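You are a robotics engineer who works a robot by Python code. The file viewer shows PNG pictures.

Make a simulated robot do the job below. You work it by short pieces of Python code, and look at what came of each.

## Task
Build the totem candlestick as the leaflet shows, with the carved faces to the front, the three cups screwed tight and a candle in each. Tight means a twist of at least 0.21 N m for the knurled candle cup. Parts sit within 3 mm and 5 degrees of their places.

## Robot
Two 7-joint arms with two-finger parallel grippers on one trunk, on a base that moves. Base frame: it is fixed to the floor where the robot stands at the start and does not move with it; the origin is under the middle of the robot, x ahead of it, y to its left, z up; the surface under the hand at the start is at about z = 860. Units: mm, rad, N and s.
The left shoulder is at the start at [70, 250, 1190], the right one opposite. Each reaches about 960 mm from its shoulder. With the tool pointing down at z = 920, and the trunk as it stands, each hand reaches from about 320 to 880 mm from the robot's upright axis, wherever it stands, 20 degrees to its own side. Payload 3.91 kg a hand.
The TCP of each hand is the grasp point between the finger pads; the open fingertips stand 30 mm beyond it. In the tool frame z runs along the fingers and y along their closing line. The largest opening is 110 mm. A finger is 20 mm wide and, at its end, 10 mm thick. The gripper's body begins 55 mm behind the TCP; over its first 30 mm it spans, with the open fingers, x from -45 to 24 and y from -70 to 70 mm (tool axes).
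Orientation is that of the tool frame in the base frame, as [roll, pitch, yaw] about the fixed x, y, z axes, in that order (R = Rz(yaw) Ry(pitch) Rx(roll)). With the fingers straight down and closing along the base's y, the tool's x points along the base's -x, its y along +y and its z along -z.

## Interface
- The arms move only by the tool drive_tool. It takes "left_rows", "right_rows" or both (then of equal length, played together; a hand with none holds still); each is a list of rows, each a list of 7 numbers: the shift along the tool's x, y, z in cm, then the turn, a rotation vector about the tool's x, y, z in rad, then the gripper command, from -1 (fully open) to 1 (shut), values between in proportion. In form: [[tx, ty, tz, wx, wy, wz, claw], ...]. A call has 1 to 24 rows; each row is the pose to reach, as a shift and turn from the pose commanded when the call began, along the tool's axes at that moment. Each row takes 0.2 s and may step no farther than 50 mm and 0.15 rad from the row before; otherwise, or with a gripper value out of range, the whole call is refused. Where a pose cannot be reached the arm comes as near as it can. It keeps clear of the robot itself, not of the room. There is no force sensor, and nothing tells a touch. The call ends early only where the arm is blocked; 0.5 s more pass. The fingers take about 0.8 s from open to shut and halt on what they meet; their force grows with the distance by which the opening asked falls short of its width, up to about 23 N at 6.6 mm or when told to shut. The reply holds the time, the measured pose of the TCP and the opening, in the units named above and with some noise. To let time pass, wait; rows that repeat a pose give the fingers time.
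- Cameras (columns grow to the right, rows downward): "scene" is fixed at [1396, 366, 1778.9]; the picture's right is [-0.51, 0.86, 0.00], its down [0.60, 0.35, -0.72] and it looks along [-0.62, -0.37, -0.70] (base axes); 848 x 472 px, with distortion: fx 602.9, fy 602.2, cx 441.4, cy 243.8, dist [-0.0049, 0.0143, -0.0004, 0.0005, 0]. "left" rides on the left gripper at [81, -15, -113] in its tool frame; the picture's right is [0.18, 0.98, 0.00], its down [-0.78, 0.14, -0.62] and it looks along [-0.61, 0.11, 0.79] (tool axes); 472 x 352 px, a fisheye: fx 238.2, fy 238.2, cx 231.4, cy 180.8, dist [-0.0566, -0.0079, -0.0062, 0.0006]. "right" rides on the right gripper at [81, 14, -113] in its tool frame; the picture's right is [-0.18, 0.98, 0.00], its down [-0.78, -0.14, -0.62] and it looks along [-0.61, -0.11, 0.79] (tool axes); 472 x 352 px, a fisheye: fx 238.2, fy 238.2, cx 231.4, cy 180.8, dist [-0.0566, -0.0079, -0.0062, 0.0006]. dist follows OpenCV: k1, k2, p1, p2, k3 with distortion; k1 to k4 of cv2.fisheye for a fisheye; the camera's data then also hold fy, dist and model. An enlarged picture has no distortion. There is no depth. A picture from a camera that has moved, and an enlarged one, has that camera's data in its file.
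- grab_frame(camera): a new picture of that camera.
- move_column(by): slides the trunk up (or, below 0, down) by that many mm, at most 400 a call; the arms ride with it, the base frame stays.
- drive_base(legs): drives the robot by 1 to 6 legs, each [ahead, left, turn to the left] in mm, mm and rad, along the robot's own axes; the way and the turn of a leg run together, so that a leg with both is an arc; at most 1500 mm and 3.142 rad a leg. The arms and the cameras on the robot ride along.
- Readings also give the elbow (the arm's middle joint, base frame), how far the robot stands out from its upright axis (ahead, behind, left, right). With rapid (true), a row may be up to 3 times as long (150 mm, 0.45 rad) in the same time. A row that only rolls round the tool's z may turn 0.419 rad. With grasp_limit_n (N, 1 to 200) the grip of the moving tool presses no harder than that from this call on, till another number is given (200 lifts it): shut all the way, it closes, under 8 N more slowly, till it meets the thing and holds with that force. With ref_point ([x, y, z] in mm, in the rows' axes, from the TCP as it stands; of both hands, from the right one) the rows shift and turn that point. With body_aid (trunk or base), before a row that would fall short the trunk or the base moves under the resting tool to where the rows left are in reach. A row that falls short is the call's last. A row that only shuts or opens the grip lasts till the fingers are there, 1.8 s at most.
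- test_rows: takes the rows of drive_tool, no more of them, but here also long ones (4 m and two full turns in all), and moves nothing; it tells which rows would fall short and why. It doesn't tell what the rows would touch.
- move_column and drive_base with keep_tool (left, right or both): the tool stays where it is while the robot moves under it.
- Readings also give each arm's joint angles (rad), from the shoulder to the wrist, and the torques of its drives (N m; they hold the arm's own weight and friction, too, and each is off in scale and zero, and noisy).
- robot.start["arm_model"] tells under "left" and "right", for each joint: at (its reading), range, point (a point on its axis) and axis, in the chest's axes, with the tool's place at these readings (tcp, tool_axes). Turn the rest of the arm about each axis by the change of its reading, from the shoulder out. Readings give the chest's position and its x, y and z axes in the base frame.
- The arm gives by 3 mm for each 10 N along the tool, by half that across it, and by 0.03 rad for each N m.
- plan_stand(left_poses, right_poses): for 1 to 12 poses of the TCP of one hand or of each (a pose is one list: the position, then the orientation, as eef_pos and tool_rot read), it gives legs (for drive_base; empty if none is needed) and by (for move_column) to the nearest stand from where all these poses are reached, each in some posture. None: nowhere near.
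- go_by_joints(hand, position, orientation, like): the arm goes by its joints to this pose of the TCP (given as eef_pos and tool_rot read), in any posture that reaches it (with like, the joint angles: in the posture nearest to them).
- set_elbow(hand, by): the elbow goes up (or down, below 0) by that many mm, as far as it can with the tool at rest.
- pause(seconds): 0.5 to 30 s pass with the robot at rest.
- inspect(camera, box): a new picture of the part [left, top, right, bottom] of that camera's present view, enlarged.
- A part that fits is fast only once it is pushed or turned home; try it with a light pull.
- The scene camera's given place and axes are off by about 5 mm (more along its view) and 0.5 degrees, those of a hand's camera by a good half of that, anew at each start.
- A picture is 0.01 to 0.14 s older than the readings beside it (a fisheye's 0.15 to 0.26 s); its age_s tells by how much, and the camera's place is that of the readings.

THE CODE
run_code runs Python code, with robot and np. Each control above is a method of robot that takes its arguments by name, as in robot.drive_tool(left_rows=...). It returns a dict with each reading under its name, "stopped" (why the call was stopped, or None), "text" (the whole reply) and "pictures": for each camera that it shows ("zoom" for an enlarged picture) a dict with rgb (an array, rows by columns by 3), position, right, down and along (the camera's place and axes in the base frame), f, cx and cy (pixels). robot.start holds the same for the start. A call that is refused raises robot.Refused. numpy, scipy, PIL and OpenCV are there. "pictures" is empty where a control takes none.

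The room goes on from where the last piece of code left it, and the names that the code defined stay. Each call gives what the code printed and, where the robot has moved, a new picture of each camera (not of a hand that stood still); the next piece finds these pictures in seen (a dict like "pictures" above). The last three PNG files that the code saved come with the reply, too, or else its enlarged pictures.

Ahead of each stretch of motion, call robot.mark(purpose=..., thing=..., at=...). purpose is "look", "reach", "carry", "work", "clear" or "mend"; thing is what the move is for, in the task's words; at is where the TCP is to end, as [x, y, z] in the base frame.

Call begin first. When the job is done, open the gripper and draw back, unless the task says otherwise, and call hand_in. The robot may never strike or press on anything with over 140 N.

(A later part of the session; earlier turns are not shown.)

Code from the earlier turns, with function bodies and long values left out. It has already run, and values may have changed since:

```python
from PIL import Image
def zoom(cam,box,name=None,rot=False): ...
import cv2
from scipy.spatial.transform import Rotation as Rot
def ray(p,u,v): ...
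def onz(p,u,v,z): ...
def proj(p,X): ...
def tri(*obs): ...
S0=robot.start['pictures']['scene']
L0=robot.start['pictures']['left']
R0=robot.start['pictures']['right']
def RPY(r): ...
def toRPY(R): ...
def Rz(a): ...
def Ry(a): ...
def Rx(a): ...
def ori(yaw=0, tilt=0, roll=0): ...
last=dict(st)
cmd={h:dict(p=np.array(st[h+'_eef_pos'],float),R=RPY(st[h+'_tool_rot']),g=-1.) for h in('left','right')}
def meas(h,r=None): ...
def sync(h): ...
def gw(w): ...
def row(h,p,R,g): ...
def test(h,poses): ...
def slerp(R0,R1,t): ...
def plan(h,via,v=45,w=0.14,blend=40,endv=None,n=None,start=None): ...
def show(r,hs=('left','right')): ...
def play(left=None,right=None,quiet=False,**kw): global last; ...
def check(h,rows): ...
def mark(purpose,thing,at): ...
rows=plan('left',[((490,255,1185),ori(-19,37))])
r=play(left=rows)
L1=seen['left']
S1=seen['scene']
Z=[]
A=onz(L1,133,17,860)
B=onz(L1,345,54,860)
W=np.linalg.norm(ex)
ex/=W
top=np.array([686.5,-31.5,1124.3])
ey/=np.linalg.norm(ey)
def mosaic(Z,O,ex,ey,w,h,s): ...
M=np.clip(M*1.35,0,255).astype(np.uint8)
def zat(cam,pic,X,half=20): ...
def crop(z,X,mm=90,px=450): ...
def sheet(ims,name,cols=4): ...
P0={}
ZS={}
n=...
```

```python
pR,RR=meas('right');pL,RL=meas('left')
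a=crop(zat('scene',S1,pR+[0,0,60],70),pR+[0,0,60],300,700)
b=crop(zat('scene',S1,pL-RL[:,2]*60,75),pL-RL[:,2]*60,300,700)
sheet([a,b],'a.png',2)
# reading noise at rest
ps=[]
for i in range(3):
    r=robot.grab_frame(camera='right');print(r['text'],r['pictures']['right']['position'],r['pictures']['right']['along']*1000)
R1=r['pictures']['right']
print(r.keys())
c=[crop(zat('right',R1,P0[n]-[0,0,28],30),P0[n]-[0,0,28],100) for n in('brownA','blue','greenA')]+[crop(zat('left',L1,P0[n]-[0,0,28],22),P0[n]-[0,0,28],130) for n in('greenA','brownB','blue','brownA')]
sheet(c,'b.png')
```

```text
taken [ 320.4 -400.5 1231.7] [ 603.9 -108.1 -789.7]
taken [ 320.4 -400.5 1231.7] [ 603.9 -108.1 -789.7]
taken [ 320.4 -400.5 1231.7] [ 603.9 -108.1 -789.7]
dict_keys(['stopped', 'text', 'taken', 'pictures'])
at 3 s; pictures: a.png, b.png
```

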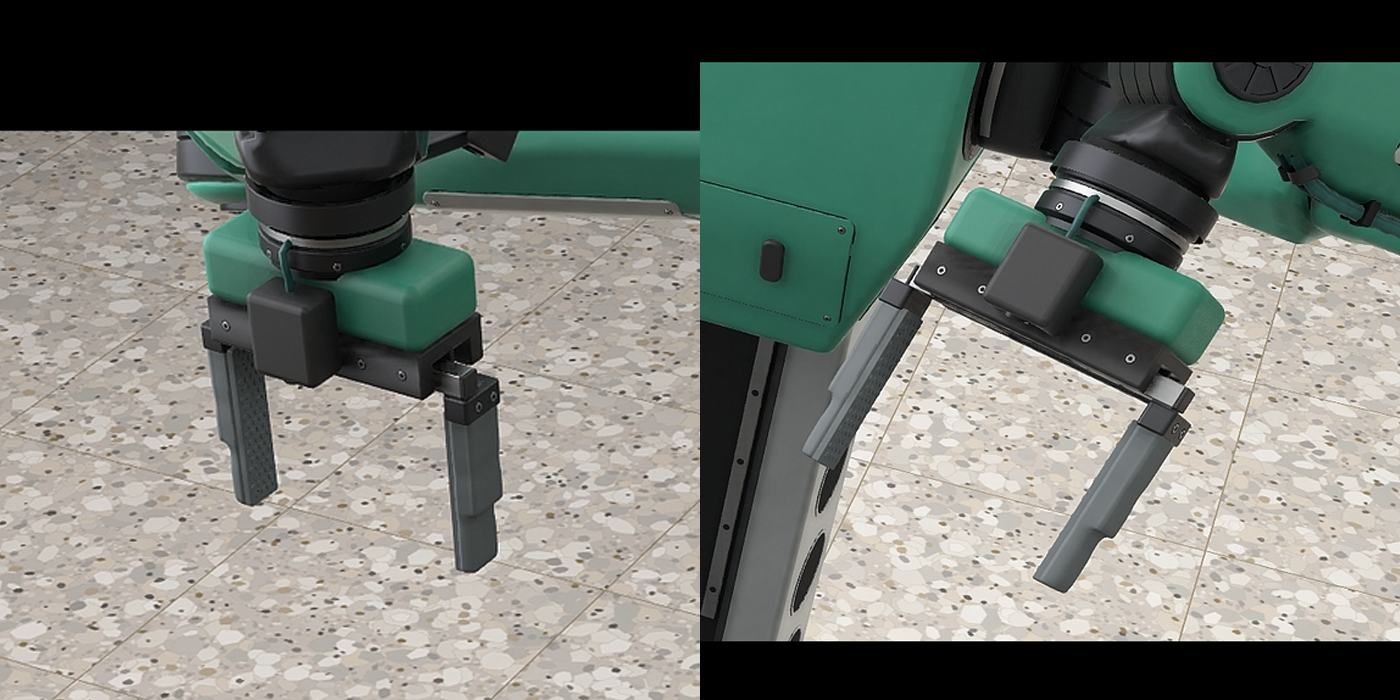

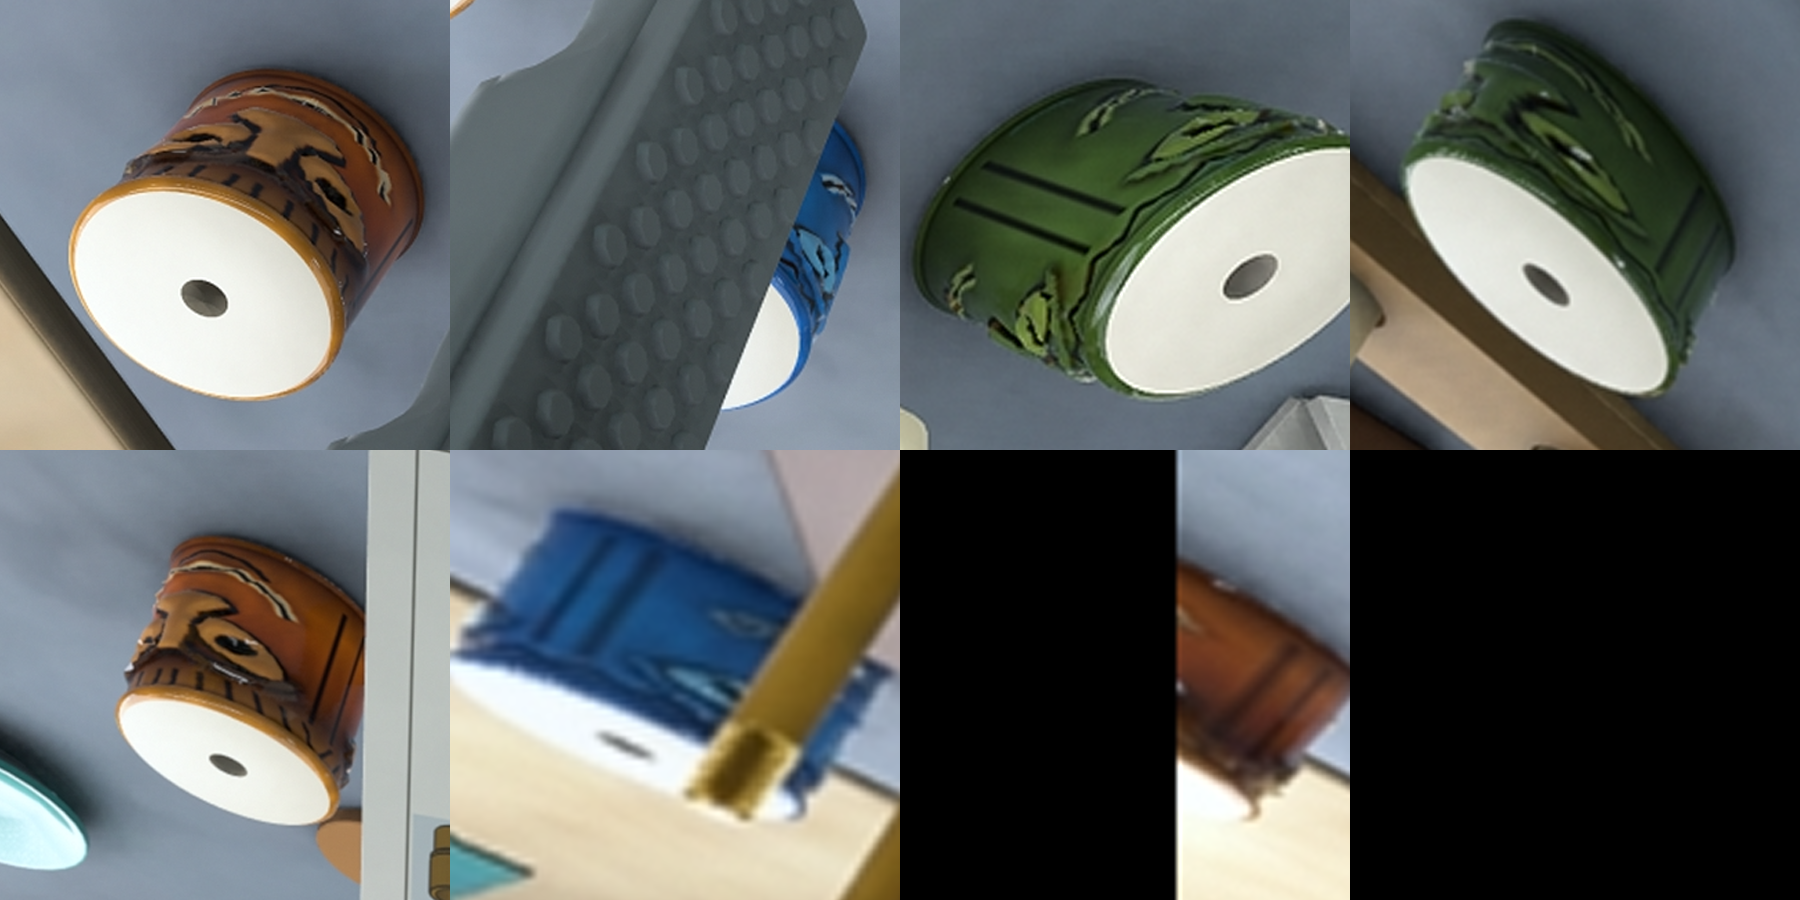

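```python
def topOn(p,u,v,xy):
    o,d=ray(p,u,v);t=((np.array(xy[:2])-o[:2])@d[:2])/(d[:2]@d[:2]);return o+t*d
feet=[tri((S0,299,187),(R0,218,194)),tri((S0,342,188),(R0,263,168))];print(feet)
ft=[onz(S0,299,187,888),onz(S0,342,188,888),onz(S0,384,189,888)]
tips=[topOn(S0,290,136,ft[0]),topOn(S0,332,116,ft[1]),topOn(S0,381,139,ft[2])]
print(ft,tips)
cb=[tri((S0,441,171),(L0,97,37),(R0,403,141)),tri((S0,432,187),(L0,101,73),(R0,400,170)),tri((S0,422,204),(L0,105,109),(R0,396,194))];print(cb)
ims=[crop(zat('scene',S1,t,30),t,50) for t in tips]+[crop(zat('scene',S1,t,30),t,50) for t in ft]
sheet(ims,'a.png',3)
c=(cb[1][0]-[0,0,50]);sheet([crop(zat('scene',S1,c,60),c,220,800),crop(zat('right',R1,c,45),c,260,800)],'b.png',2)
```

```text
[(array([ 609.1, -482.5,  889.9]), [3.903765352553219, 3.9037653525530565]), (array([ 562.1, -392. ,  892.5]), [3.5741882058064687, 3.5741882058065917])]
[array([ 607.1, -489.3,  888. ]), array([ 558.6, -399.7,  888. ]), array([ 511.5, -312.5,  888. ])] [array([ 604.5, -486.9, 1030. ]), array([ 557.8, -398.9, 1083.5]), array([ 509.8, -310.4, 1027.7])]
[(array([ 485.1, -170.8,  977.8]), [1.6079366769988823, 0.6751121975516702, 1.5537421087367207]), (array([ 542.3, -160. ,  976.5]), [0.998643855549448, 1.0833922461970944, 1.368570425995294]), (array([ 599.3, -151. ,  976.1]), [0.6252385233308418, 2.8756994391537996, 2.4976069237149265])]
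at 3 s; pictures: a.png, b.png
```

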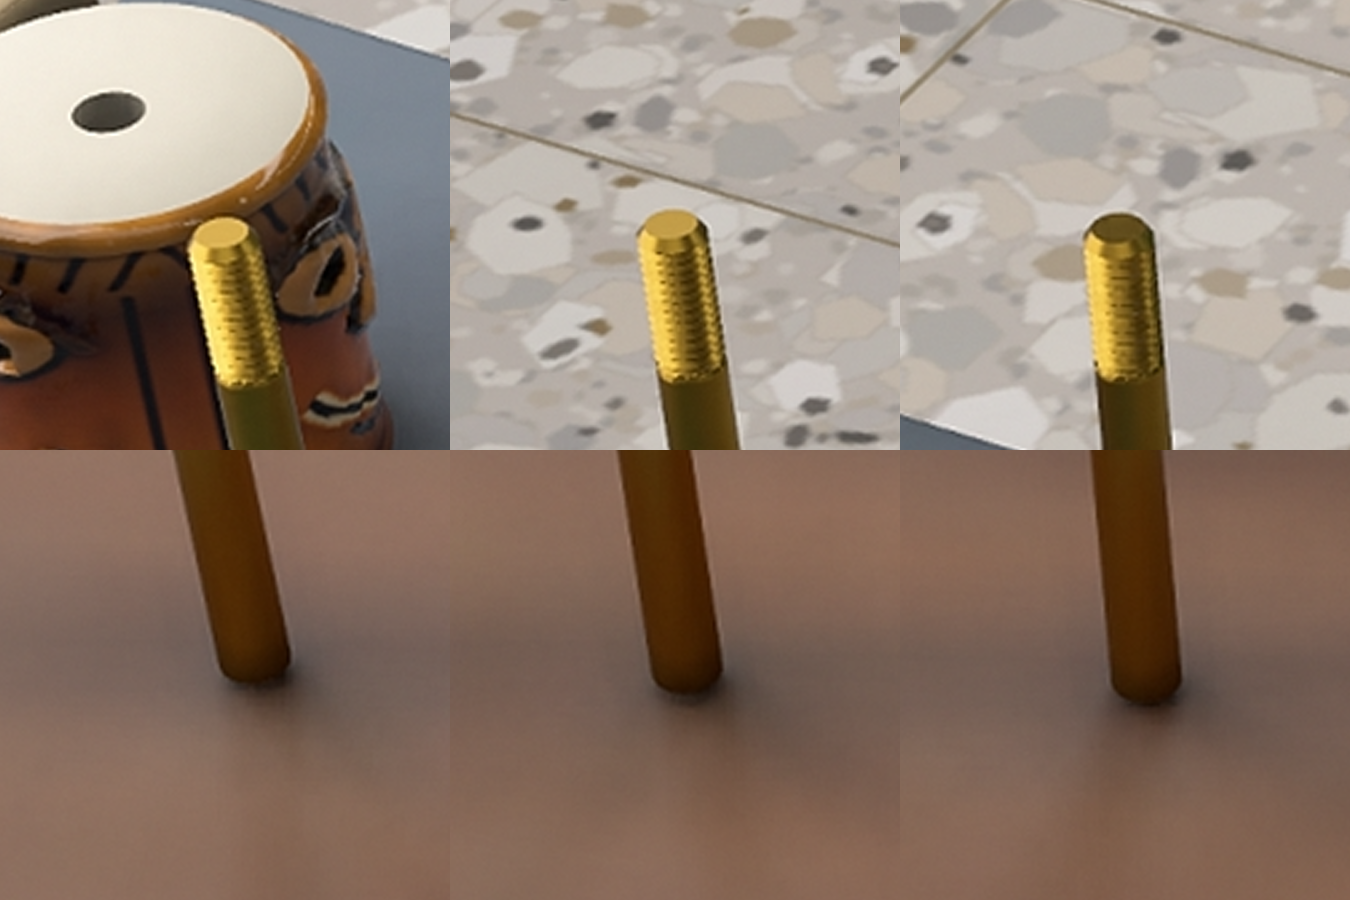

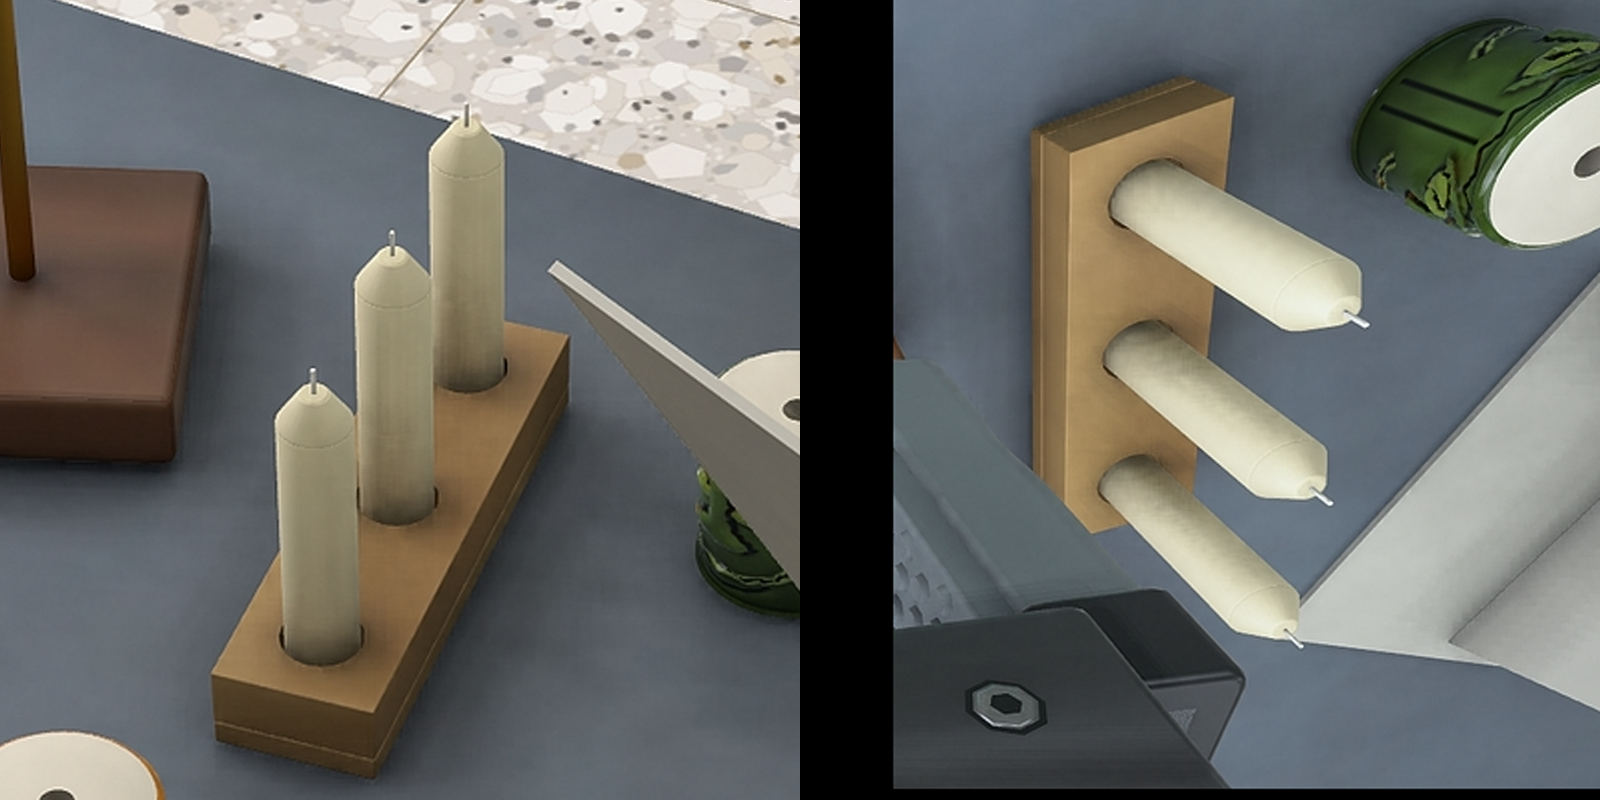

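```python
from scipy.optimize import least_squares
AM=robot.start['arm_model']
def rotm(a,t):
    x,y,z=a;K=np.array([[0,-z,y],[z,0,-x],[-y,x,0]]);return np.eye(3)+np.sin(t)*K+(1-np.cos(t))*K@K
AMn={h:dict(at=np.array(m['at']),pt=np.array(m['point']),ax=np.array(m['axis'])/np.linalg.norm(m['axis'],axis=1)[:,None],tcp=np.array(m['tcp']),R=np.array(m['tool_axes']).T,rg=np.array(m['range'])) for h,m in AM.items()}
def fk(h,q):
    m=AMn[h];R=np.eye(3);t=np.zeros(3);P=[];A=[]
    for i in range(7):
        P.append(R@m['pt'][i]+t);A.append(R@m['ax'][i])
        Ri=rotm(m['ax'][i],q[i]-m['at'][i]);t=t+R@(m['pt'][i]-Ri@m['pt'][i]);R=R@Ri
    return R@m['tcp']+t,R@m['R'],np.array(P),np.array(A)
def ik(h,p,R,q0,stand,it=120,center=0.02):
    x,y,th,z=stand;C=Rz(th);o=np.array([x,y,z])+C@[4,0,0]
    pc=C.T@(np.array(p,float)-o);Rc=C.T@R;rg=AMn[h]['rg'];q=np.array(q0,float);mid=rg.mean(1);hw=(rg[:,1]-rg[:,0])/2
    for k in range(it):
        t,Rt,P,A=fk(h,q)
        e=np.r_[(pc-t)/300,Rot.from_matrix(Rc@Rt.T).as_rotvec()]
        J=np.vstack([np.cross(A,t-P).T/300,A.T])
        Ji=J.T@np.linalg.inv(J@J.T+1e-3*np.eye(6))
        g=-((q-mid)/hw)**5*center*5 if k<it-25 else np.zeros(7)
        dq=Ji@e+(np.eye(7)-Ji@J)@g
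        dq*=min(1,0.25/np.abs(dq).max());q=np.clip(q+dq,rg[:,0]+0.02,rg[:,1]-0.02)
    t,Rt,P,A=fk(h,q)
    err=np.linalg.norm(pc-t)+300*np.linalg.norm(Rot.from_matrix(Rc@Rt.T).as_rotvec())
    return q,err,C@P[3]+o,C@P[5]+o
qR=last['right_joint angles'];t,Rt,P,A=fk('right',qR);print(t+last['chest position'],last['right_eef_pos'])
def top(yaw,tilt): return ori(yaw,tilt,180)
T={'w3':((942,72,885),top(35,45)),'w2':((821,-211,885),top(0,45)),'w1':((901,-306,885),top(-10,45)),
 'rodLlo':((511,-312,910),top(10,45)),'rodMlo':((558,-400,910),top(10,45)),'rodMhi':((558,-400,1130),top(10,45)),'rodRlo':((606,-488,910),top(0,45)),
 'white':((923,-193,895),top(10,50)),'greenA':((482,-68,910),ori(0,0)),'greenB':((400,410,910),ori(60,0)),'bar':((461,200,890),ori(90,0)),
 'brownA':((476,-642,910),ori(0,0)),'blue':((580,-625,910),ori(0,0)),'yellow':((879,-101,910),ori(0,0)),'d1':((797,-553,895),ori(0,0)),'d3':((899,-413,895),ori(0,0)),
 'cupA':((398,17,910),ori(40,0)),'cupB':((375,168,910),ori(40,0)),'cupC':((956,-59,910),ori(40,0)),'topM':((558,-400,1220),ori(20,0)),'topL':((511,-312,1160),ori(20,0)),'candle':((485,-171,960),ori(10,0))}
def evalstand(stand,T=T,verbose=True):
    for n,(p,R) in T.items():
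        q0=np.array(qR,float)
        if R[2,0]>0.1: q0[6]+=np.pi
        else: q0[6]=-1.5
        q,e,el,wr=ik('right',p,R,q0,stand)
        print(f'{n:7s} err {e:5.1f} q',np.round(q,2).tolist(),'elb',el.round(),'wr',wr.round())
evalstand((30,-100,40,1170))
```

```text
[ 397.4 -413.6 1121.5] [402.0, -416.3, 1118.7]
w3      err   0.0 q [1.15, 0.87, -1.26, 1.22, -2.24, 0.76, 0.61] elb [ 624. -308. 1065.] wr [ 832.   -5. 1019.]
w2      err   0.0 q [0.49, 1.48, -0.84, 1.94, -2.61, 1.07, 1.49] elb [ 526. -526. 1131.] wr [ 687. -211. 1019.]
w1      err   0.0 q [0.54, 1.51, -0.89, 1.67, -2.49, 0.95, 1.43] elb [ 523. -530. 1144.] wr [ 769. -283. 1019.]
rodLlo  err 176.2 q [1.73, 2.55, -2.3, 2.49, -2.84, 0.94, 1.03] elb [ 153. -630. 1107.] wr [ 417. -393. 1001.]
rodMlo  err   3.7 q [1.54, 2.55, -2.08, 2.49, -2.63, 0.64, 0.93] elb [ 151. -635. 1170.] wr [ 427. -422. 1044.]
rodMhi  err  25.4 q [1.91, 2.5, -1.25, 2.49, -1.69, 1.42, 0.51] elb [ 184. -629. 1073.] wr [ 432. -435. 1267.]
rodRlo  err   0.0 q [1.54, 2.53, -1.99, 2.29, -2.47, 0.61, 0.9] elb [ 157. -636. 1171.] wr [ 472. -488. 1044.]
white   err   0.0 q [0.57, 1.34, -0.79, 1.63, -2.56, 0.84, 1.12] elb [ 545. -496. 1089.] wr [ 780. -218. 1017.]
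greenA  err   0.0 q [1.22, 1.18, -1.44, 2.43, -1.81, 1.54, -1.19] elb [ 600. -419. 1115.] wr [ 482.  -68. 1100.]
greenB  err   0.0 q [1.52, -0.11, -1.71, 1.1, -1.55, 1.43, -2.28] elb [ 504.   58. 1150.] wr [ 400.  410. 1100.]
bar     err   0.0 q [1.55, 0.44, -1.79, 1.82, -1.64, 1.36, -2.62] elb [ 624. -123. 1159.] wr [ 461.  200. 1080.]
brownA  err  55.6 q [1.3, 2.55, -1.81, 1.95, -1.49, 1.13, -2.98] elb [ 160. -629. 1252.] wr [ 495. -628. 1093.]
blue    err  16.1 q [1.36, 2.36, -1.75, 1.79, -1.49, 1.23, -2.98] elb [ 231. -642. 1224.] wr [ 580. -625. 1100.]
yellow  err   0.0 q [1.38, 1.05, -1.47, 1.21, -1.64, 1.48, -2.28] elb [ 623. -367. 1134.] wr [ 879. -101. 1100.]
d1      err   3.4 q [0.99, 1.8, -1.43, 1.29, -1.32, 1.2, -2.98] elb [ 451. -585. 1213.] wr [ 797. -553. 1085.]
d3      err   0.0 q [0.85, 1.43, -0.95, 1.07, -1.61, 1.44, -2.83] elb [ 544. -507. 1133.] wr [ 899. -413. 1085.]
cupA    err   0.0 q [1.48, 0.78, -1.73, 2.41, -1.78, 1.47, -1.49] elb [ 643. -258. 1142.] wr [ 398.   17. 1100.]
cupB    err   0.0 q [1.57, 0.38, -1.77, 2.03, -1.66, 1.39, -1.48] elb [ 618. -103. 1169.] wr [ 375.  168. 1100.]
cupC    err  75.1 q [1.46, 0.76, -1.56, 0.67, -1.57, 1.47, -2.98] elb [ 642. -253. 1138.] wr [ 956.  -59. 1100.]
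topM    err   0.0 q [1.09, 2.26, -0.67, 2.08, -1.04, 1.85, -2.76] elb [ 285. -623. 1297.] wr [ 558. -400. 1410.]
topL    err   0.0 q [1.06, 2.19, -0.64, 2.37, -1.01, 1.7, -2.44] elb [ 314. -620. 1293.] wr [ 511. -312. 1350.]
candle  err  59.4 q [0.48, 1.59, -0.58, 2.49, -1.64, 1.51, -1.61] elb [ 513. -541. 1176.] wr [ 517. -171. 1148.]
at 3 s; pictures: none, as the robot has not moved
```

```python
q=np.array(robot.start['left_joint angles'])
for p,R,g in rows:
    q,e,el,wr=ik('left',p,R,q,(0,-2,0,1190),it=26,center=0)
print(np.round(q,2).tolist(),el,last['left_joint angles'],last['left_elbow'])
for nm,keys in (('all',['w2','w1','rodLlo','rodMlo','rodMhi','rodRlo','white','brownA','yellow','d3','topM','topL']),('far',['w3','cupC'])):
    print(nm,robot.plan_stand(right_poses=[[*map(float,T[k][0]),*map(float,toRPY(T[k][1]))] for k in keys])['text'])
evalstand((40,-170,20,1260))
# chest outline from the scene camera
print([ (topOn(S1,u,v,xy)).round() for u,v,xy in((620,117,(110,130)),(533,93,(110,-130)))])
```

```text
[1.67, 1.18, -1.19, 2.31, -1.69, 1.45, -2.32] [ 239.3  611.7 1214.8] [1.733, 1.187, -1.234, 2.321, -1.672, 1.44, -2.314] [233.2, 613.4, 1223.4]
all legs: [[75.0, 75.0, 0.0], [0.0, 0.0, 0.524]]
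by: 0.0
far legs: [[75.0, 0.0, 0.0], [0.0, 0.0, 1.047]]
by: 0.0
w3      err  19.7 q [1.26, -0.05, -1.74, 0.26, -1.59, 0.45, 0.12] elb [ 533. -214. 1135.] wr [ 819.  -13. 1013.]
w2      err   0.0 q [1.22, 0.76, -1.69, 1.56, -2.69, 1.07, 1.59] elb [ 547. -527. 1154.] wr [ 687. -211. 1019.]
w1      err   0.0 q [1.23, 0.8, -1.68, 1.32, -2.59, 0.96, 1.53] elb [ 544. -540. 1163.] wr [ 769. -283. 1019.]
rodLlo  err 168.1 q [0.53, 1.21, -1.36, 2.49, -2.84, 1.4, 1.64] elb [ 396. -696. 1128.] wr [ 376. -335. 1050.]
rodMlo  err  77.4 q [-0.54, 1.1, -0.05, 2.39, -2.84, 1.05, 1.13] elb [ 240. -740. 1094.] wr [ 425. -423. 1046.]
rodMhi  err 102.2 q [0.74, 1.81, -0.81, 2.49, -2.3, 1.08, 1.32] elb [ 283. -763. 1331.] wr [ 467. -448. 1268.]
rodRlo  err 102.5 q [0.67, 1.61, -1.43, 2.25, -2.84, 0.89, 1.77] elb [ 331. -754. 1261.] wr [ 470. -486. 1047.]
white   err   0.0 q [1.19, 0.65, -1.57, 1.2, -2.66, 0.75, 1.28] elb [ 556. -488. 1139.] wr [ 780. -218. 1017.]
greenA  err   0.0 q [1.34, 0.48, -1.77, 1.98, -1.88, 1.38, -1.24] elb [ 580. -417. 1176.] wr [ 482.  -68. 1100.]
greenB  err 485.0 q [1.24, -0.38, -1.61, 0.3, -1.83, 1.42, -2.7] elb [ 458. -104. 1145.] wr [ 650.  197. 1046.]
bar     err   0.0 q [1.36, -0.21, -1.81, 1.17, -1.69, 1.32, -2.95] elb [ 511. -155. 1175.] wr [ 461.  200. 1080.]
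brownA  err   0.0 q [0.31, 1.98, -1.22, 2.1, -1.62, 0.63, -2.57] elb [ 283. -744. 1399.] wr [ 476. -642. 1100.]
blue    err   0.0 q [0.36, 1.77, -1.0, 1.88, -1.57, 0.92, -2.62] elb [ 315. -755. 1323.] wr [ 580. -625. 1100.]
yellow  err   0.0 q [1.35, 0.18, -1.54, 0.45, -1.65, 1.37, -2.52] elb [ 573. -296. 1175.] wr [ 879. -101. 1100.]
d1      err   0.0 q [1.06, 1.17, -1.31, 1.22, -1.68, 1.31, -2.76] elb [ 458. -667. 1183.] wr [ 797. -553. 1085.]
d3      err   0.0 q [1.28, 0.75, -1.49, 0.76, -1.63, 1.33, -2.78] elb [ 556. -520. 1174.] wr [ 899. -413. 1085.]
cupA    err   0.0 q [1.39, 0.18, -1.84, 1.92, -1.84, 1.35, -1.7] elb [ 575. -296. 1187.] wr [ 398.   17. 1100.]
cupB    err   0.0 q [1.36, -0.18, -1.79, 1.46, -1.76, 1.37, -1.81] elb [ 518. -165. 1176.] wr [ 375.  168. 1100.]
cupC    err 198.0 q [1.36, -0.02, -1.33, 0.05, -1.85, 1.34, -2.98] elb [ 549. -219. 1182.] wr [ 886.  -87. 1104.]
topM    err   0.0 q [1.81, 1.39, -1.39, 2.17, -1.28, 1.89, -2.31] elb [ 407. -715. 1287.] wr [ 558. -400. 1410.]
topL    err   0.0 q [1.79, 1.22, -1.52, 2.34, -1.33, 1.7, -2.01] elb [ 459. -675. 1296.] wr [ 511. -312. 1350.]
candle  err   0.0 q [1.38, 0.78, -1.7, 2.23, -1.84, 1.44, -1.5] elb [ 557. -531. 1202.] wr [ 485. -171. 1150.]
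[array([ 116.,  102., 1002.]), array([ 108., -126.,  995.])]
at 3 s; pictures: scene
```

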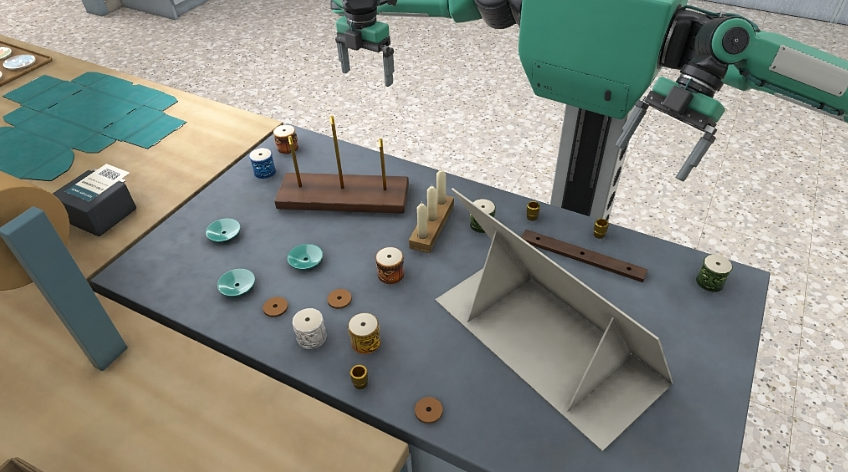

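```python
def ang_about(a,u,v):
    u=u-a*(a@u);v=v-a*(a@v);return np.arctan2(a@np.cross(u,v),u@v)
def dec3(a1,a2,a3,R):
    # R = rot(a1,t1) rot(a2,t2) rot(a3,t3)
    v=R@a3;c=a1@a2
    al=(c*(a2@a3)-a1@v)/(c*c-1);be=(c*(a1@v)-a2@a3)/(c*c-1);n=np.cross(a1,a2)
    g2=(1-al*al-be*be-2*al*be*c)/(n@n)
    if g2<0: return []
    out=[]
    for s in(1,-1):
        z=al*a1+be*a2+s*np.sqrt(g2)*n
        t2=ang_about(a2,a3,z);t1=ang_about(a1,z,v)
        R3=(rotm(a1,t1)@rotm(a2,t2)).T@R;u=np.cross(a3,a2)
        out.append((t1,t2,ang_about(a3,u,R3@u)))
    return out
def wrapq(q,rg):
    mid=rg.mean(1);return (q-mid+np.pi)%(2*np.pi)-np.pi+mid
_q4={}
for h,m in AMn.items():
    qs=np.linspace(0.12,2.513,300);S=m['pt'][1]
    _q4[h]=(qs,np.array([np.linalg.norm(m['pt'][3]+rotm(m['ax'][3],x-m['at'][3])@(m['pt'][5]-m['pt'][3])-S) for x in qs]))
    print(h,_q4[h][1].max(),_q4[h][1].min())
def sols(h,p,R,stand,step=10):
    m=AMn[h];x,y,th,z=stand;C=Rz(th);o=np.array([x,y,z])+C@[4,0,0]
    pc=C.T@(np.array(p,float)-o);Rt=C.T@R@m['R'].T
    W=pc+Rt@(m['pt'][5]-m['tcp']);S=m['pt'][1];d=np.linalg.norm(W-S);qs,ds=_q4[h]
    if d>ds.max() or d<ds.min(): return [],d
    k=ds.argmax();q4=np.interp(-d,-ds[k:],qs[k:]);R4=rotm(m['ax'][3],q4-m['at'][3])
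    w0=m['pt'][3]+R4@(m['pt'][5]-m['pt'][3])-S;u=(W-S)/d;w0/=np.linalg.norm(w0)
    ax=np.cross(w0,u);Ra=rotm(ax/np.linalg.norm(ax),np.arccos(np.clip(w0@u,-1,1)));out=[]
    for psi in np.radians(np.arange(0,360,step)):
        Rs=rotm(u,psi)@Ra;el=C@(S+Rs@(m['pt'][3]-S))+o
        for a in dec3(*m['ax'][:3],Rs):
            for b in dec3(*m['ax'][4:],(Rs@R4).T@Rt):
                q=wrapq(np.r_[m['at'][:3]+a,q4,m['at'][4:]+b],m['rg'])
                mg=np.minimum(q-m['rg'][:,0],m['rg'][:,1]-q)
                if mg.min()>0: out.append((mg[[0,1,2,4,5,6]].min(),q,el,C@W+o))
    return out,d
def best(h,p,R,stand):
    s,d=sols(h,p,R,stand,15);s=[x for x in s if x[1][5]>0 and x[1][2]<0.5 and x[2][2]>1080]
    return (max(x[0] for x in s) if s else -1),d
rods=np.array([[606,-488,1028],[558,-400,1083],[511,-312,1028.]])
for stand in [(40,y,th,z) for y in(-120,-50,20) for th in(0,15,30) for z in(1190,1290)]:
    o=[]
    for (i,hd) in((0,20),(1,12),(1,27),(2,0),(2,-30)):
        o.append('%5.2f'%min(best('right',[*rods[i,:2],zz],top(hd,48),stand)[0] for zz in(910,rods[i,2]+50)))
    print(stand,o,[int(best('right',*T[k],stand)[1]) for k in('w1','white','yellow','d1','d3')])
print(onz(R1,295,38,0),onz(R1,176,64,0),onz(R1,295,40,150))
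```

```text
left 770.9308995449992 277.5937331950418
right 771.0045053293923 277.51081556329075
(40, -120, 0, 1190) [' 0.46', ' 0.04', ' 0.25', '-1.00', ' 0.27'] [686, 707, 819, 719, 797]
(40, -120, 0, 1290) [' 0.41', '-1.00', ' 0.21', '-1.00', ' 0.19'] [717, 738, 836, 740, 816]
(40, -120, 15, 1190) [' 0.33', '-1.00', ' 0.30', '-1.00', '-1.00'] [623, 644, 752, 668, 738]
(40, -120, 15, 1290) [' 0.41', '-1.00', ' 0.14', '-1.00', '-1.00'] [658, 677, 770, 691, 759]
(40, -120, 30, 1190) [' 0.20', '-1.00', '-1.00', '-1.00', '-1.00'] [570, 587, 689, 634, 691]
(40, -120, 30, 1290) [' 0.29', '-1.00', '-1.00', '-1.00', '-1.00'] [608, 624, 709, 658, 713]
(40, -50, 0, 1190) [' 0.78', ' 0.15', ' 0.51', '-1.00', ' 0.24'] [680, 696, 799, 740, 804]
(40, -50, 0, 1290) [' 0.72', ' 0.06', ' 0.50', '-1.00', ' 0.09'] [712, 727, 816, 761, 823]
(40, -50, 15, 1190) [' 0.56', ' 0.30', ' 0.49', '-1.00', '-1.00'] [621, 634, 733, 693, 748]
(40, -50, 15, 1290) [' 0.44', ' 0.26', ' 0.43', '-1.00', '-1.00'] [655, 668, 752, 715, 768]
(40, -50, 30, 1190) [' 0.14', ' 0.17', ' 0.15', '-1.00', '-1.00'] [572, 581, 672, 665, 706]
(40, -50, 30, 1290) [' 0.24', ' 0.12', ' 0.10', '-1.00', '-1.00'] [610, 618, 693, 688, 728]
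(40, 20, 0, 1190) [' 0.88', ' 0.36', ' 0.86', '-1.00', ' 0.12'] [682, 691, 784, 767, 817]
(40, 20, 0, 1290) [' 1.04', ' 0.31', ' 0.84', '-1.00', '-1.00'] [714, 723, 802, 787, 836]
(40, 20, 15, 1190) [' 0.52', ' 0.39', ' 0.50', '-1.00', '-1.00'] [626, 632, 720, 724, 764]
(40, 20, 15, 1290) [' 0.16', ' 0.45', ' 0.47', '-1.00', '-1.00'] [660, 666, 739, 746, 784]
(40, 20, 30, 1190) [' 0.12', ' 0.07', ' 0.08', '-1.00', '-1.00'] [583, 584, 663, 702, 727]
(40, 20, 30, 1290) [' 0.26', ' 0.04', ' 0.06', '-1.00', '-1.00'] [620, 621, 684, 724, 748]
[412.9 -87.4   0. ] [ 455.3 -716.6    0. ] [ 411.6 -126.9  150. ]
at 3 s; pictures: none, as the robot has not moved
```

```python
from scipy.spatial import cKDTree
def cyl(x,y,z0,z1,r,n=12):
    zs=np.arange(z0,z1+0.1,max((z1-z0)/np.ceil((z1-z0)/6),1));a=np.linspace(0,2*np.pi,n,endpoint=False)
    return np.array([[x+r*np.cos(t),y+r*np.sin(t),z] for z in zs for t in a]+[[x,y,z1]])
OBS={}
for i,n in enumerate('RML'): OBS['rod'+n]=cyl(*rods[i,:2],888,rods[i,2],4,6)
candles=np.array([c[0] for c in cb])
for i in range(3): OBS['candle%d'%i]=cyl(*candles[i,:2],880,977,11)
for n in('blue','brownA','brownB','white','yellow','greenA','greenB'): OBS[n]=cyl(*P0[n][:2],860,916,29,24)
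for n in('cupA','cupB','cupC'): OBS[n]=cyl(*P0[n][:2],860,903,15)
for n in('d1','d2','d3'): OBS[n]=cyl(*P0[n][:2],868,876,38,30)
A_=np.array([547,17,860.]);B_=np.array([686,418,860.]);U_=np.array([140,-48,264.])
OBS['leaflet']=np.array([A_+(B_-A_)*s+U_*t for s in np.linspace(0,1,45) for t in np.linspace(0,1,35)])
def segd(P,a,b):
    d=b-a;t=np.clip((P-a)@d/(d@d),0,1);return np.linalg.norm(P-a-t[:,None]*d,axis=1)
def boxd(Q,lo,hi): return np.linalg.norm(np.maximum(np.maximum(np.array(lo)-Q,Q-np.array(hi)),0),axis=1)
def clear(h,q,stand,p,R,g,skip=()):
    x,y,th,z=stand;C=Rz(th);o=np.array([x,y,z])+C@[4,0,0]
    t,Rt,P,A=fk(h,q);P=P@C.T+o;w=55*(1-g)/2;sy=14 if h=='right' else -15;res=[]
    for n,O in OBS.items():
        if n in skip: continue
        Q=(O-p)@R
        ds=dict(upper=segd(O,P[1],P[3]).min()-62,fore=segd(O,P[3],P[5]).min()-58,wrist=segd(O,P[5],p-R[:,2]*150).min()-48,
          body=min(boxd(Q,(-24,-76,-115),(24,76,-55)).min(),boxd(Q,(-45,-22,-105),(0,22,-55)).min()),
          cam=segd(Q,np.array([90,sy,-124.]),np.array([30,0,-135.])).min()-24,
          fing=min(boxd(Q,(-10,w,-55),(10,w+10,30)).min(),boxd(Q,(-10,-w-10,-55),(10,-w,30)).min(),boxd(Q,(-10,w,-55),(10,w+18,0)).min(),boxd(Q,(-10,-w-18,-55),(10,-w,0)).min()))
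        k=min(ds,key=ds.get);res.append((round(float(ds[k]),1),k,n))
    return res
def sim(h,rows,q0,stand,skip=(),label=''):
    q=np.array(q0,float);worst={};mm=(9,0);emax=0
    for p,R,g in rows:
        q,e,el,wr=ik(h,p,R,q,stand,it=12,center=0);emax=max(emax,e)
        mg=np.minimum(q-AMn[h]['rg'][:,0],AMn[h]['rg'][:,1]-q)
        if mg.min()<mm[0]: mm=(round(float(mg.min()),2),int(mg.argmin())+1)
        for d,k,n in clear(h,q,stand,p,R,g,skip):
            if n not in worst or d<worst[n][0]: worst[n]=(d,k,n)
    print(label,'rows',len(rows),'err %.1f'%emax,'margin',mm,'q',np.round(q,2).tolist(),'elb',el.round(),sorted(worst.values())[:3])
    return q
def chain(h,q,start,stand,legs,skip=()):
    for lab,via in legs:
        rw=plan(h,via,start=start);q=sim(h,rw,q,stand,skip,lab);start=dict(p=rw[-1][0],R=rw[-1][1],g=rw[-1][2])
    return q,start
def restand(s,a,b):
    D=Rz(b[2]-a[2]);return dict(p=D@(s['p']-[a[0],a[1],a[3]])+[b[0],b[1],b[3]],R=D@s['R'],g=s['g'])
s0=(0,-2,0,1260);sB=(50,-10,42,1260);sA=(50,-10,5,1260)
st0=dict(p=cmd['right']['p']+[0,0,70],R=cmd['right']['R'],g=-1)
g70=gw(72)
q,s=chain('right',qR,st0,s0,[('out',[((500,-480,1195),ori(-10,0,90),None),((620,-560,1200),top(-7,30),g70)])])
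s=restand(s,s0,sB);print(s['p'])
q,s=chain('right',q,s,sB,[('w3',[((930,62,1000),top(35,30)),((930,62,890),None)]),('lift',[((930,62,950),None),((880,-20,1120),None)])])
s=restand(s,sB,sA);print(s['p'])
q,s=chain('right',q,s,sA,[('toR',[((595,-494,1065),top(27,30))]),('down',[((595,-494,920),None)]),('w2',[((585,-500,1090),None),((720,-400,1090),None),((800,-211,980),top(5,52)),((800,-211,885),None)]),
 ('toM',[((780,-230,1000),None),((600,-380,1130),top(20,52)),((540,-408,1120),None)]),('down',[((540,-408,915),None)]),
 ('w1',[((520,-418,960),None),((520,-418,1130),None),((750,-350,1120),None),((890,-306,970),top(0,30)),((890,-306,890),None)]),
 ('toL',[((860,-306,980),None),((600,-280,1090),top(30,30)),((501,-320,1065),top(40,30))]),('down',[((501,-320,920),None)])])
```

```text
out rows 25 err 6.0 margin (0.02, 6) q [1.12, 1.27, -0.73, 1.64, -1.88, 1.5, 0.38] elb [ 195. -628. 1218.] [(88.7, 'fing', 'rodM'), (137.0, 'fing', 'rodR'), (153.3, 'fing', 'rodL')]
[ 884.1   -9.8 1200. ]
w3 rows 9 err 0.0 margin (0.54, 6) q [0.79, 0.99, -0.9, 1.29, -2.13, 0.95, 0.38] elb [ 616. -273. 1107.] [(32.3, 'body', 'cupC'), (47.4, 'fore', 'leaflet'), (59.7, 'body', 'yellow')]
lift rows 7 err 0.0 margin (0.71, 6) q [0.94, 1.34, -0.76, 1.7, -1.89, 1.29, 0.42] elb [ 595. -373. 1212.] [(48.4, 'fore', 'leaflet'), (49.5, 'body', 'cupC'), (58.5, 'upper', 'rodM')]
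[ 706.8 -517.5 1120. ]
toR rows 5 err 0.0 margin (0.57, 4) q [0.71, 1.69, -0.88, 1.94, -1.47, 0.87, -0.13] elb [ 164. -650. 1295.] [(26.7, 'fing', 'rodR'), (42.6, 'fing', 'rodM'), (138.7, 'fing', 'blue')]
down rows 5 err 0.0 margin (0.58, 4) q [0.57, 1.56, -1.05, 1.84, -1.65, 0.6, -0.12] elb [ 197. -648. 1248.] [(15.7, 'body', 'rodR'), (25.9, 'body', 'rodM'), (41.9, 'body', 'blue')]
w2 rows 16 err 26.7 margin (0.02, 5) q [0.7, 0.68, -0.96, 1.58, -2.84, 0.9, 0.95] elb [ 376. -472. 1024.] [(-33.4, 'fore', 'rodL'), (-14.2, 'fore', 'rodM'), (0.0, 'body', 'brownB')]
toM rows 11 err 11.6 margin (0.02, 5) q [0.67, 1.95, -0.95, 2.36, -2.09, 0.36, 0.69] elb [ 102. -634. 1371.] [(-29.5, 'fore', 'rodL'), (-7.0, 'fore', 'rodM'), (5.7, 'body', 'brownB')]
down rows 6 err 98.6 margin (0.02, 5) q [1.88, 1.66, -2.55, 2.16, -2.84, 0.33, 1.35] elb [ 158. -651. 1238.] [(30.7, 'fing', 'rodM'), (37.8, 'body', 'rodL'), (48.0, 'fing', 'rodR')]
w1 rows 18 err 6.8 margin (0.02, 3) q [1.32, 0.66, -1.69, 1.04, -1.94, 0.79, 0.67] elb [ 478. -452. 1177.] [(-0.3, 'fore', 'rodM'), (20.4, 'fing', 'd3'), (35.1, 'fing', 'white')]
toL rows 12 err 0.0 margin (0.11, 4) q [1.57, 1.62, -1.69, 2.4, -1.76, 0.98, 0.21] elb [ 175. -650. 1259.] [(11.7, 'fore', 'rodM'), (24.4, 'fing', 'd3'), (31.3, 'fing', 'rodL')]
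down rows 5 err 0.0 margin (0.12, 4) q [1.34, 1.5, -1.93, 2.27, -2.2, 0.65, 0.39] elb [ 221. -643. 1244.] [(15.8, 'body', 'rodL'), (18.0, 'body', 'rodM'), (87.9, 'fing', 'candle0')]
at 3 s; pictures: none, as the robot has not moved
```

```python
def seq(sB,sA,up=0):
    s0=(0,-2,0,sB[3]);st0=dict(p=cmd['right']['p']+[0,0,sB[3]-1190],R=cmd['right']['R'],g=-1)
    pre=restand(dict(p=np.array([900,30,1190.]),R=top(40,30),g=g70),sB,s0);print(pre['p'])
    q,s=chain('right',qR,st0,s0,[('out',[(pre['p'],pre['R'],g70)])] if 0 else [('out',[((st0['p']+pre['p'])/2,ori(0,12,90),None),(pre['p'],pre['R'],g70)])])
    s=restand(s,s0,sB)
    if up:
        el0=ik('right',s['p'],s['R'],q,sB,it=3,center=0)[2]
        c=[x for x in sols('right',s['p'],s['R'],sB,3)[0] if np.abs(x[1]-q).max()<1.2];q=min(c,key=lambda x:abs(x[2][2]-el0[2]-up)+20*np.abs(x[1]-q).max())[1]
    q,s=chain('right',q,s,sB,[('w3',[((930,62,1000),None),((930,62,890),None)]),('lift',[((930,62,950),None),((860,-40,1150),None)])])
    s=restand(s,sB,sA);print(s['p'])
    q,s=chain('right',q,s,sA,[('toR',[((595,-494,1065),top(27,30))]),('down',[((595,-494,920),None)]),('w2',[((585,-500,1090),None),((720,-400,1090),None),((810,-215,980),top(30,30)),((810,-215,890),None)]),
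     ('toM',[((800,-230,1000),None),((600,-380,1130),top(27,30)),((547,-406,1120),None)]),('down',[((547,-406,965),None)]),
     ('w1',[((547,-406,1130),None),((750,-350,1120),None),((890,-306,970),top(0,30)),((890,-306,890),None)]),
     ('toL',[((860,-306,980),None),((600,-280,1090),top(30,30)),((501,-320,1065),top(40,30))]),('down',[((501,-320,920),None)]),
     ('white',[((501,-320,1070),None),((700,-250,1070),None),((912,-195,980),top(15,30)),((912,-195,915),None)])])
seq((50,0,42,1330),(50,0,10,1330),0)
seq((50,0,42,1330),(50,0,10,1330),50)
print(proj(S1,L1['position']),proj(S1,R1['position']))
```

```text
[ 651.7 -548.5 1190. ]
out rows 24 err 2.1 margin (0.02, 6) q [0.81, 1.1, -0.44, 1.58, -2.04, 1.47, 0.24] elb [ 219. -604. 1215.] [(107.6, 'fing', 'rodM'), (132.7, 'fing', 'rodR'), (204.9, 'fing', 'rodL')]
w3 rows 8 err 0.0 margin (0.58, 6) q [0.57, 0.83, -0.57, 1.16, -2.22, 0.94, 0.09] elb [ 584. -243. 1108.] [(30.0, 'body', 'cupC'), (38.5, 'fore', 'leaflet'), (62.9, 'upper', 'rodL')]
lift rows 8 err 0.0 margin (0.64, 5) q [0.42, 1.39, -0.32, 1.76, -1.87, 1.21, 0.3] elb [ 568. -396. 1266.] [(39.6, 'fore', 'leaflet'), (47.9, 'body', 'cupC'), (58.1, 'upper', 'rodM')]
[ 715.7 -463.2 1150. ]
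toR rows 5 err 0.0 margin (0.59, 4) q [0.24, 1.89, -0.81, 1.92, -1.26, 0.44, -0.29] elb [ 216. -613. 1442.] [(32.7, 'fing', 'rodR'), (42.6, 'fing', 'rodM'), (138.7, 'fing', 'blue')]
down rows 5 err 0.0 margin (0.6, 4) q [0.09, 1.6, -0.81, 1.75, -1.57, 0.34, -0.19] elb [ 245. -624. 1329.] [(15.7, 'body', 'rodR'), (25.9, 'body', 'rodM'), (41.9, 'body', 'blue')]
w2 rows 16 err 0.0 margin (0.55, 5) q [0.59, 0.64, -0.62, 1.33, -2.31, 1.05, -0.04] elb [ 395. -425. 1068.] [(-18.8, 'fore', 'rodM'), (-0.1, 'fore', 'rodL'), (9.6, 'body', 'brownB')]
toM rows 11 err 0.0 margin (0.28, 4) q [0.24, 2.05, -0.74, 2.24, -1.56, 0.42, 0.19] elb [ 198. -593. 1501.] [(-21.4, 'fore', 'rodM'), (12.0, 'fore', 'rodL'), (31.7, 'fing', 'brownB')]
down rows 5 err 0.0 margin (0.28, 4) q [0.14, 1.7, -0.87, 2.09, -2.19, 0.4, 0.54] elb [ 239. -624. 1368.] [(7.1, 'cam', 'rodM'), (26.1, 'body', 'rodL'), (28.9, 'body', 'rodR')]
w1 rows 16 err 331.3 margin (0.02, 1) q [-1.13, 2.55, 0.22, 1.18, -1.39, 0.09, 1.03] elb [ 505. -396. 1456.] [(15.7, 'body', 'rodM'), (20.4, 'fing', 'd3'), (31.6, 'body', 'rodL')]
toL rows 12 err 285.2 margin (0.02, 1) q [-0.26, 2.13, -0.48, 2.39, -2.49, 0.21, 1.02] elb [ 290. -559. 1524.] [(24.4, 'fing', 'd3'), (31.3, 'fing', 'rodL'), (32.8, 'body', 'rodM')]
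down rows 5 err 0.0 margin (0.04, 1) q [-1.11, 1.71, 0.22, 2.18, -2.66, 0.4, 0.84] elb [ 291. -611. 1341.] [(15.8, 'body', 'rodL'), (18.0, 'body', 'rodM'), (87.9, 'fing', 'candle0')]
white rows 16 err 383.2 margin (0.02, 2) q [-1.13, 2.55, 0.18, 1.18, -2.82, -0.07, 2.42] elb [ 505. -397. 1456.] [(6.1, 'fing', 'white'), (15.8, 'fing', 'yellow'), (15.9, 'body', 'rodL')]
[ 651.7 -548.5 1190. ]
out rows 24 err 2.1 margin (0.02, 6) q [0.81, 1.1, -0.44, 1.58, -2.04, 1.47, 0.24] elb [ 219. -604. 1215.] [(107.6, 'fing', 'rodM'), (132.7, 'fing', 'rodR'), (204.9, 'fing', 'rodL')]
w3 rows 8 err 0.0 margin (0.73, 6) q [0.74, 0.95, -0.96, 1.16, -2.05, 0.79, 0.21] elb [ 610. -255. 1158.] [(30.0, 'body', 'cupC'), (45.4, 'fore', 'leaflet'), (64.1, 'body', 'yellow')]
lift rows 8 err 0.0 margin (0.75, 4) q [0.83, 1.48, -0.82, 1.76, -1.79, 1.1, 0.34] elb [ 569. -401. 1306.] [(45.3, 'fore', 'leaflet'), (47.9, 'body', 'cupC'), (74.4, 'body', 'yellow')]
[ 715.7 -463.2 1150. ]
toR rows 5 err 0.0 margin (0.59, 4) q [0.64, 1.81, -1.09, 1.92, -1.41, 0.58, -0.23] elb [ 193. -626. 1398.] [(32.7, 'fing', 'rodR'), (42.6, 'fing', 'rodM'), (138.7, 'fing', 'blue')]
down rows 5 err 0.0 margin (0.6, 4) q [0.52, 1.59, -1.23, 1.75, -1.58, 0.35, -0.19] elb [ 243. -625. 1325.] [(15.7, 'body', 'rodR'), (25.9, 'body', 'rodM'), (41.9, 'body', 'blue')]
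w2 rows 16 err 0.0 margin (0.58, 4) q [0.76, 0.77, -0.98, 1.33, -2.16, 0.89, 0.11] elb [ 420. -457. 1122.] [(-33.4, 'fore', 'rodM'), (9.6, 'body', 'brownB'), (17.2, 'body', 'rodR')]
toM rows 11 err 0.0 margin (0.28, 4) q [0.6, 1.92, -0.96, 2.24, -1.63, 0.63, 0.18] elb [ 170. -618. 1437.] [(-28.0, 'fore', 'rodM'), (31.7, 'fing', 'brownB'), (49.6, 'fore', 'rodL')]
down rows 5 err 0.0 margin (0.28, 4) q [0.49, 1.67, -1.18, 2.09, -2.15, 0.44, 0.47] elb [ 228. -627. 1355.] [(7.1, 'cam', 'rodM'), (26.1, 'body', 'rodL'), (28.9, 'body', 'rodR')]
w1 rows 16 err 0.0 margin (0.29, 4) q [0.81, 0.65, -0.83, 1.0, -2.39, 0.95, 0.43] elb [ 446. -415. 1116.] [(-37.3, 'fore', 'rodM'), (20.4, 'fing', 'd3'), (31.6, 'body', 'rodL')]
toL rows 12 err 0.0 margin (0.12, 4) q [0.32, 1.82, -0.84, 2.39, -1.98, 0.55, 0.35] elb [ 216. -620. 1417.] [(-33.6, 'fore', 'rodM'), (24.4, 'fing', 'd3'), (31.3, 'fing', 'rodL')]
down rows 5 err 0.0 margin (0.14, 4) q [0.22, 1.53, -1.02, 2.18, -2.44, 0.49, 0.53] elb [ 249. -622. 1301.] [(15.8, 'body', 'rodL'), (18.0, 'body', 'rodM'), (87.9, 'fing', 'candle0')]
white rows 16 err 0.0 margin (0.15, 4) q [0.88, 0.48, -0.79, 0.94, -2.37, 1.0, 0.18] elb [ 476. -353. 1114.] [(4.9, 'fore', 'rodM'), (6.1, 'fing', 'white'), (15.8, 'fing', 'yellow')]
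[703.   99.7] [389.9   7.1]
at 3 s; pictures: none, as the robot has not moved
```

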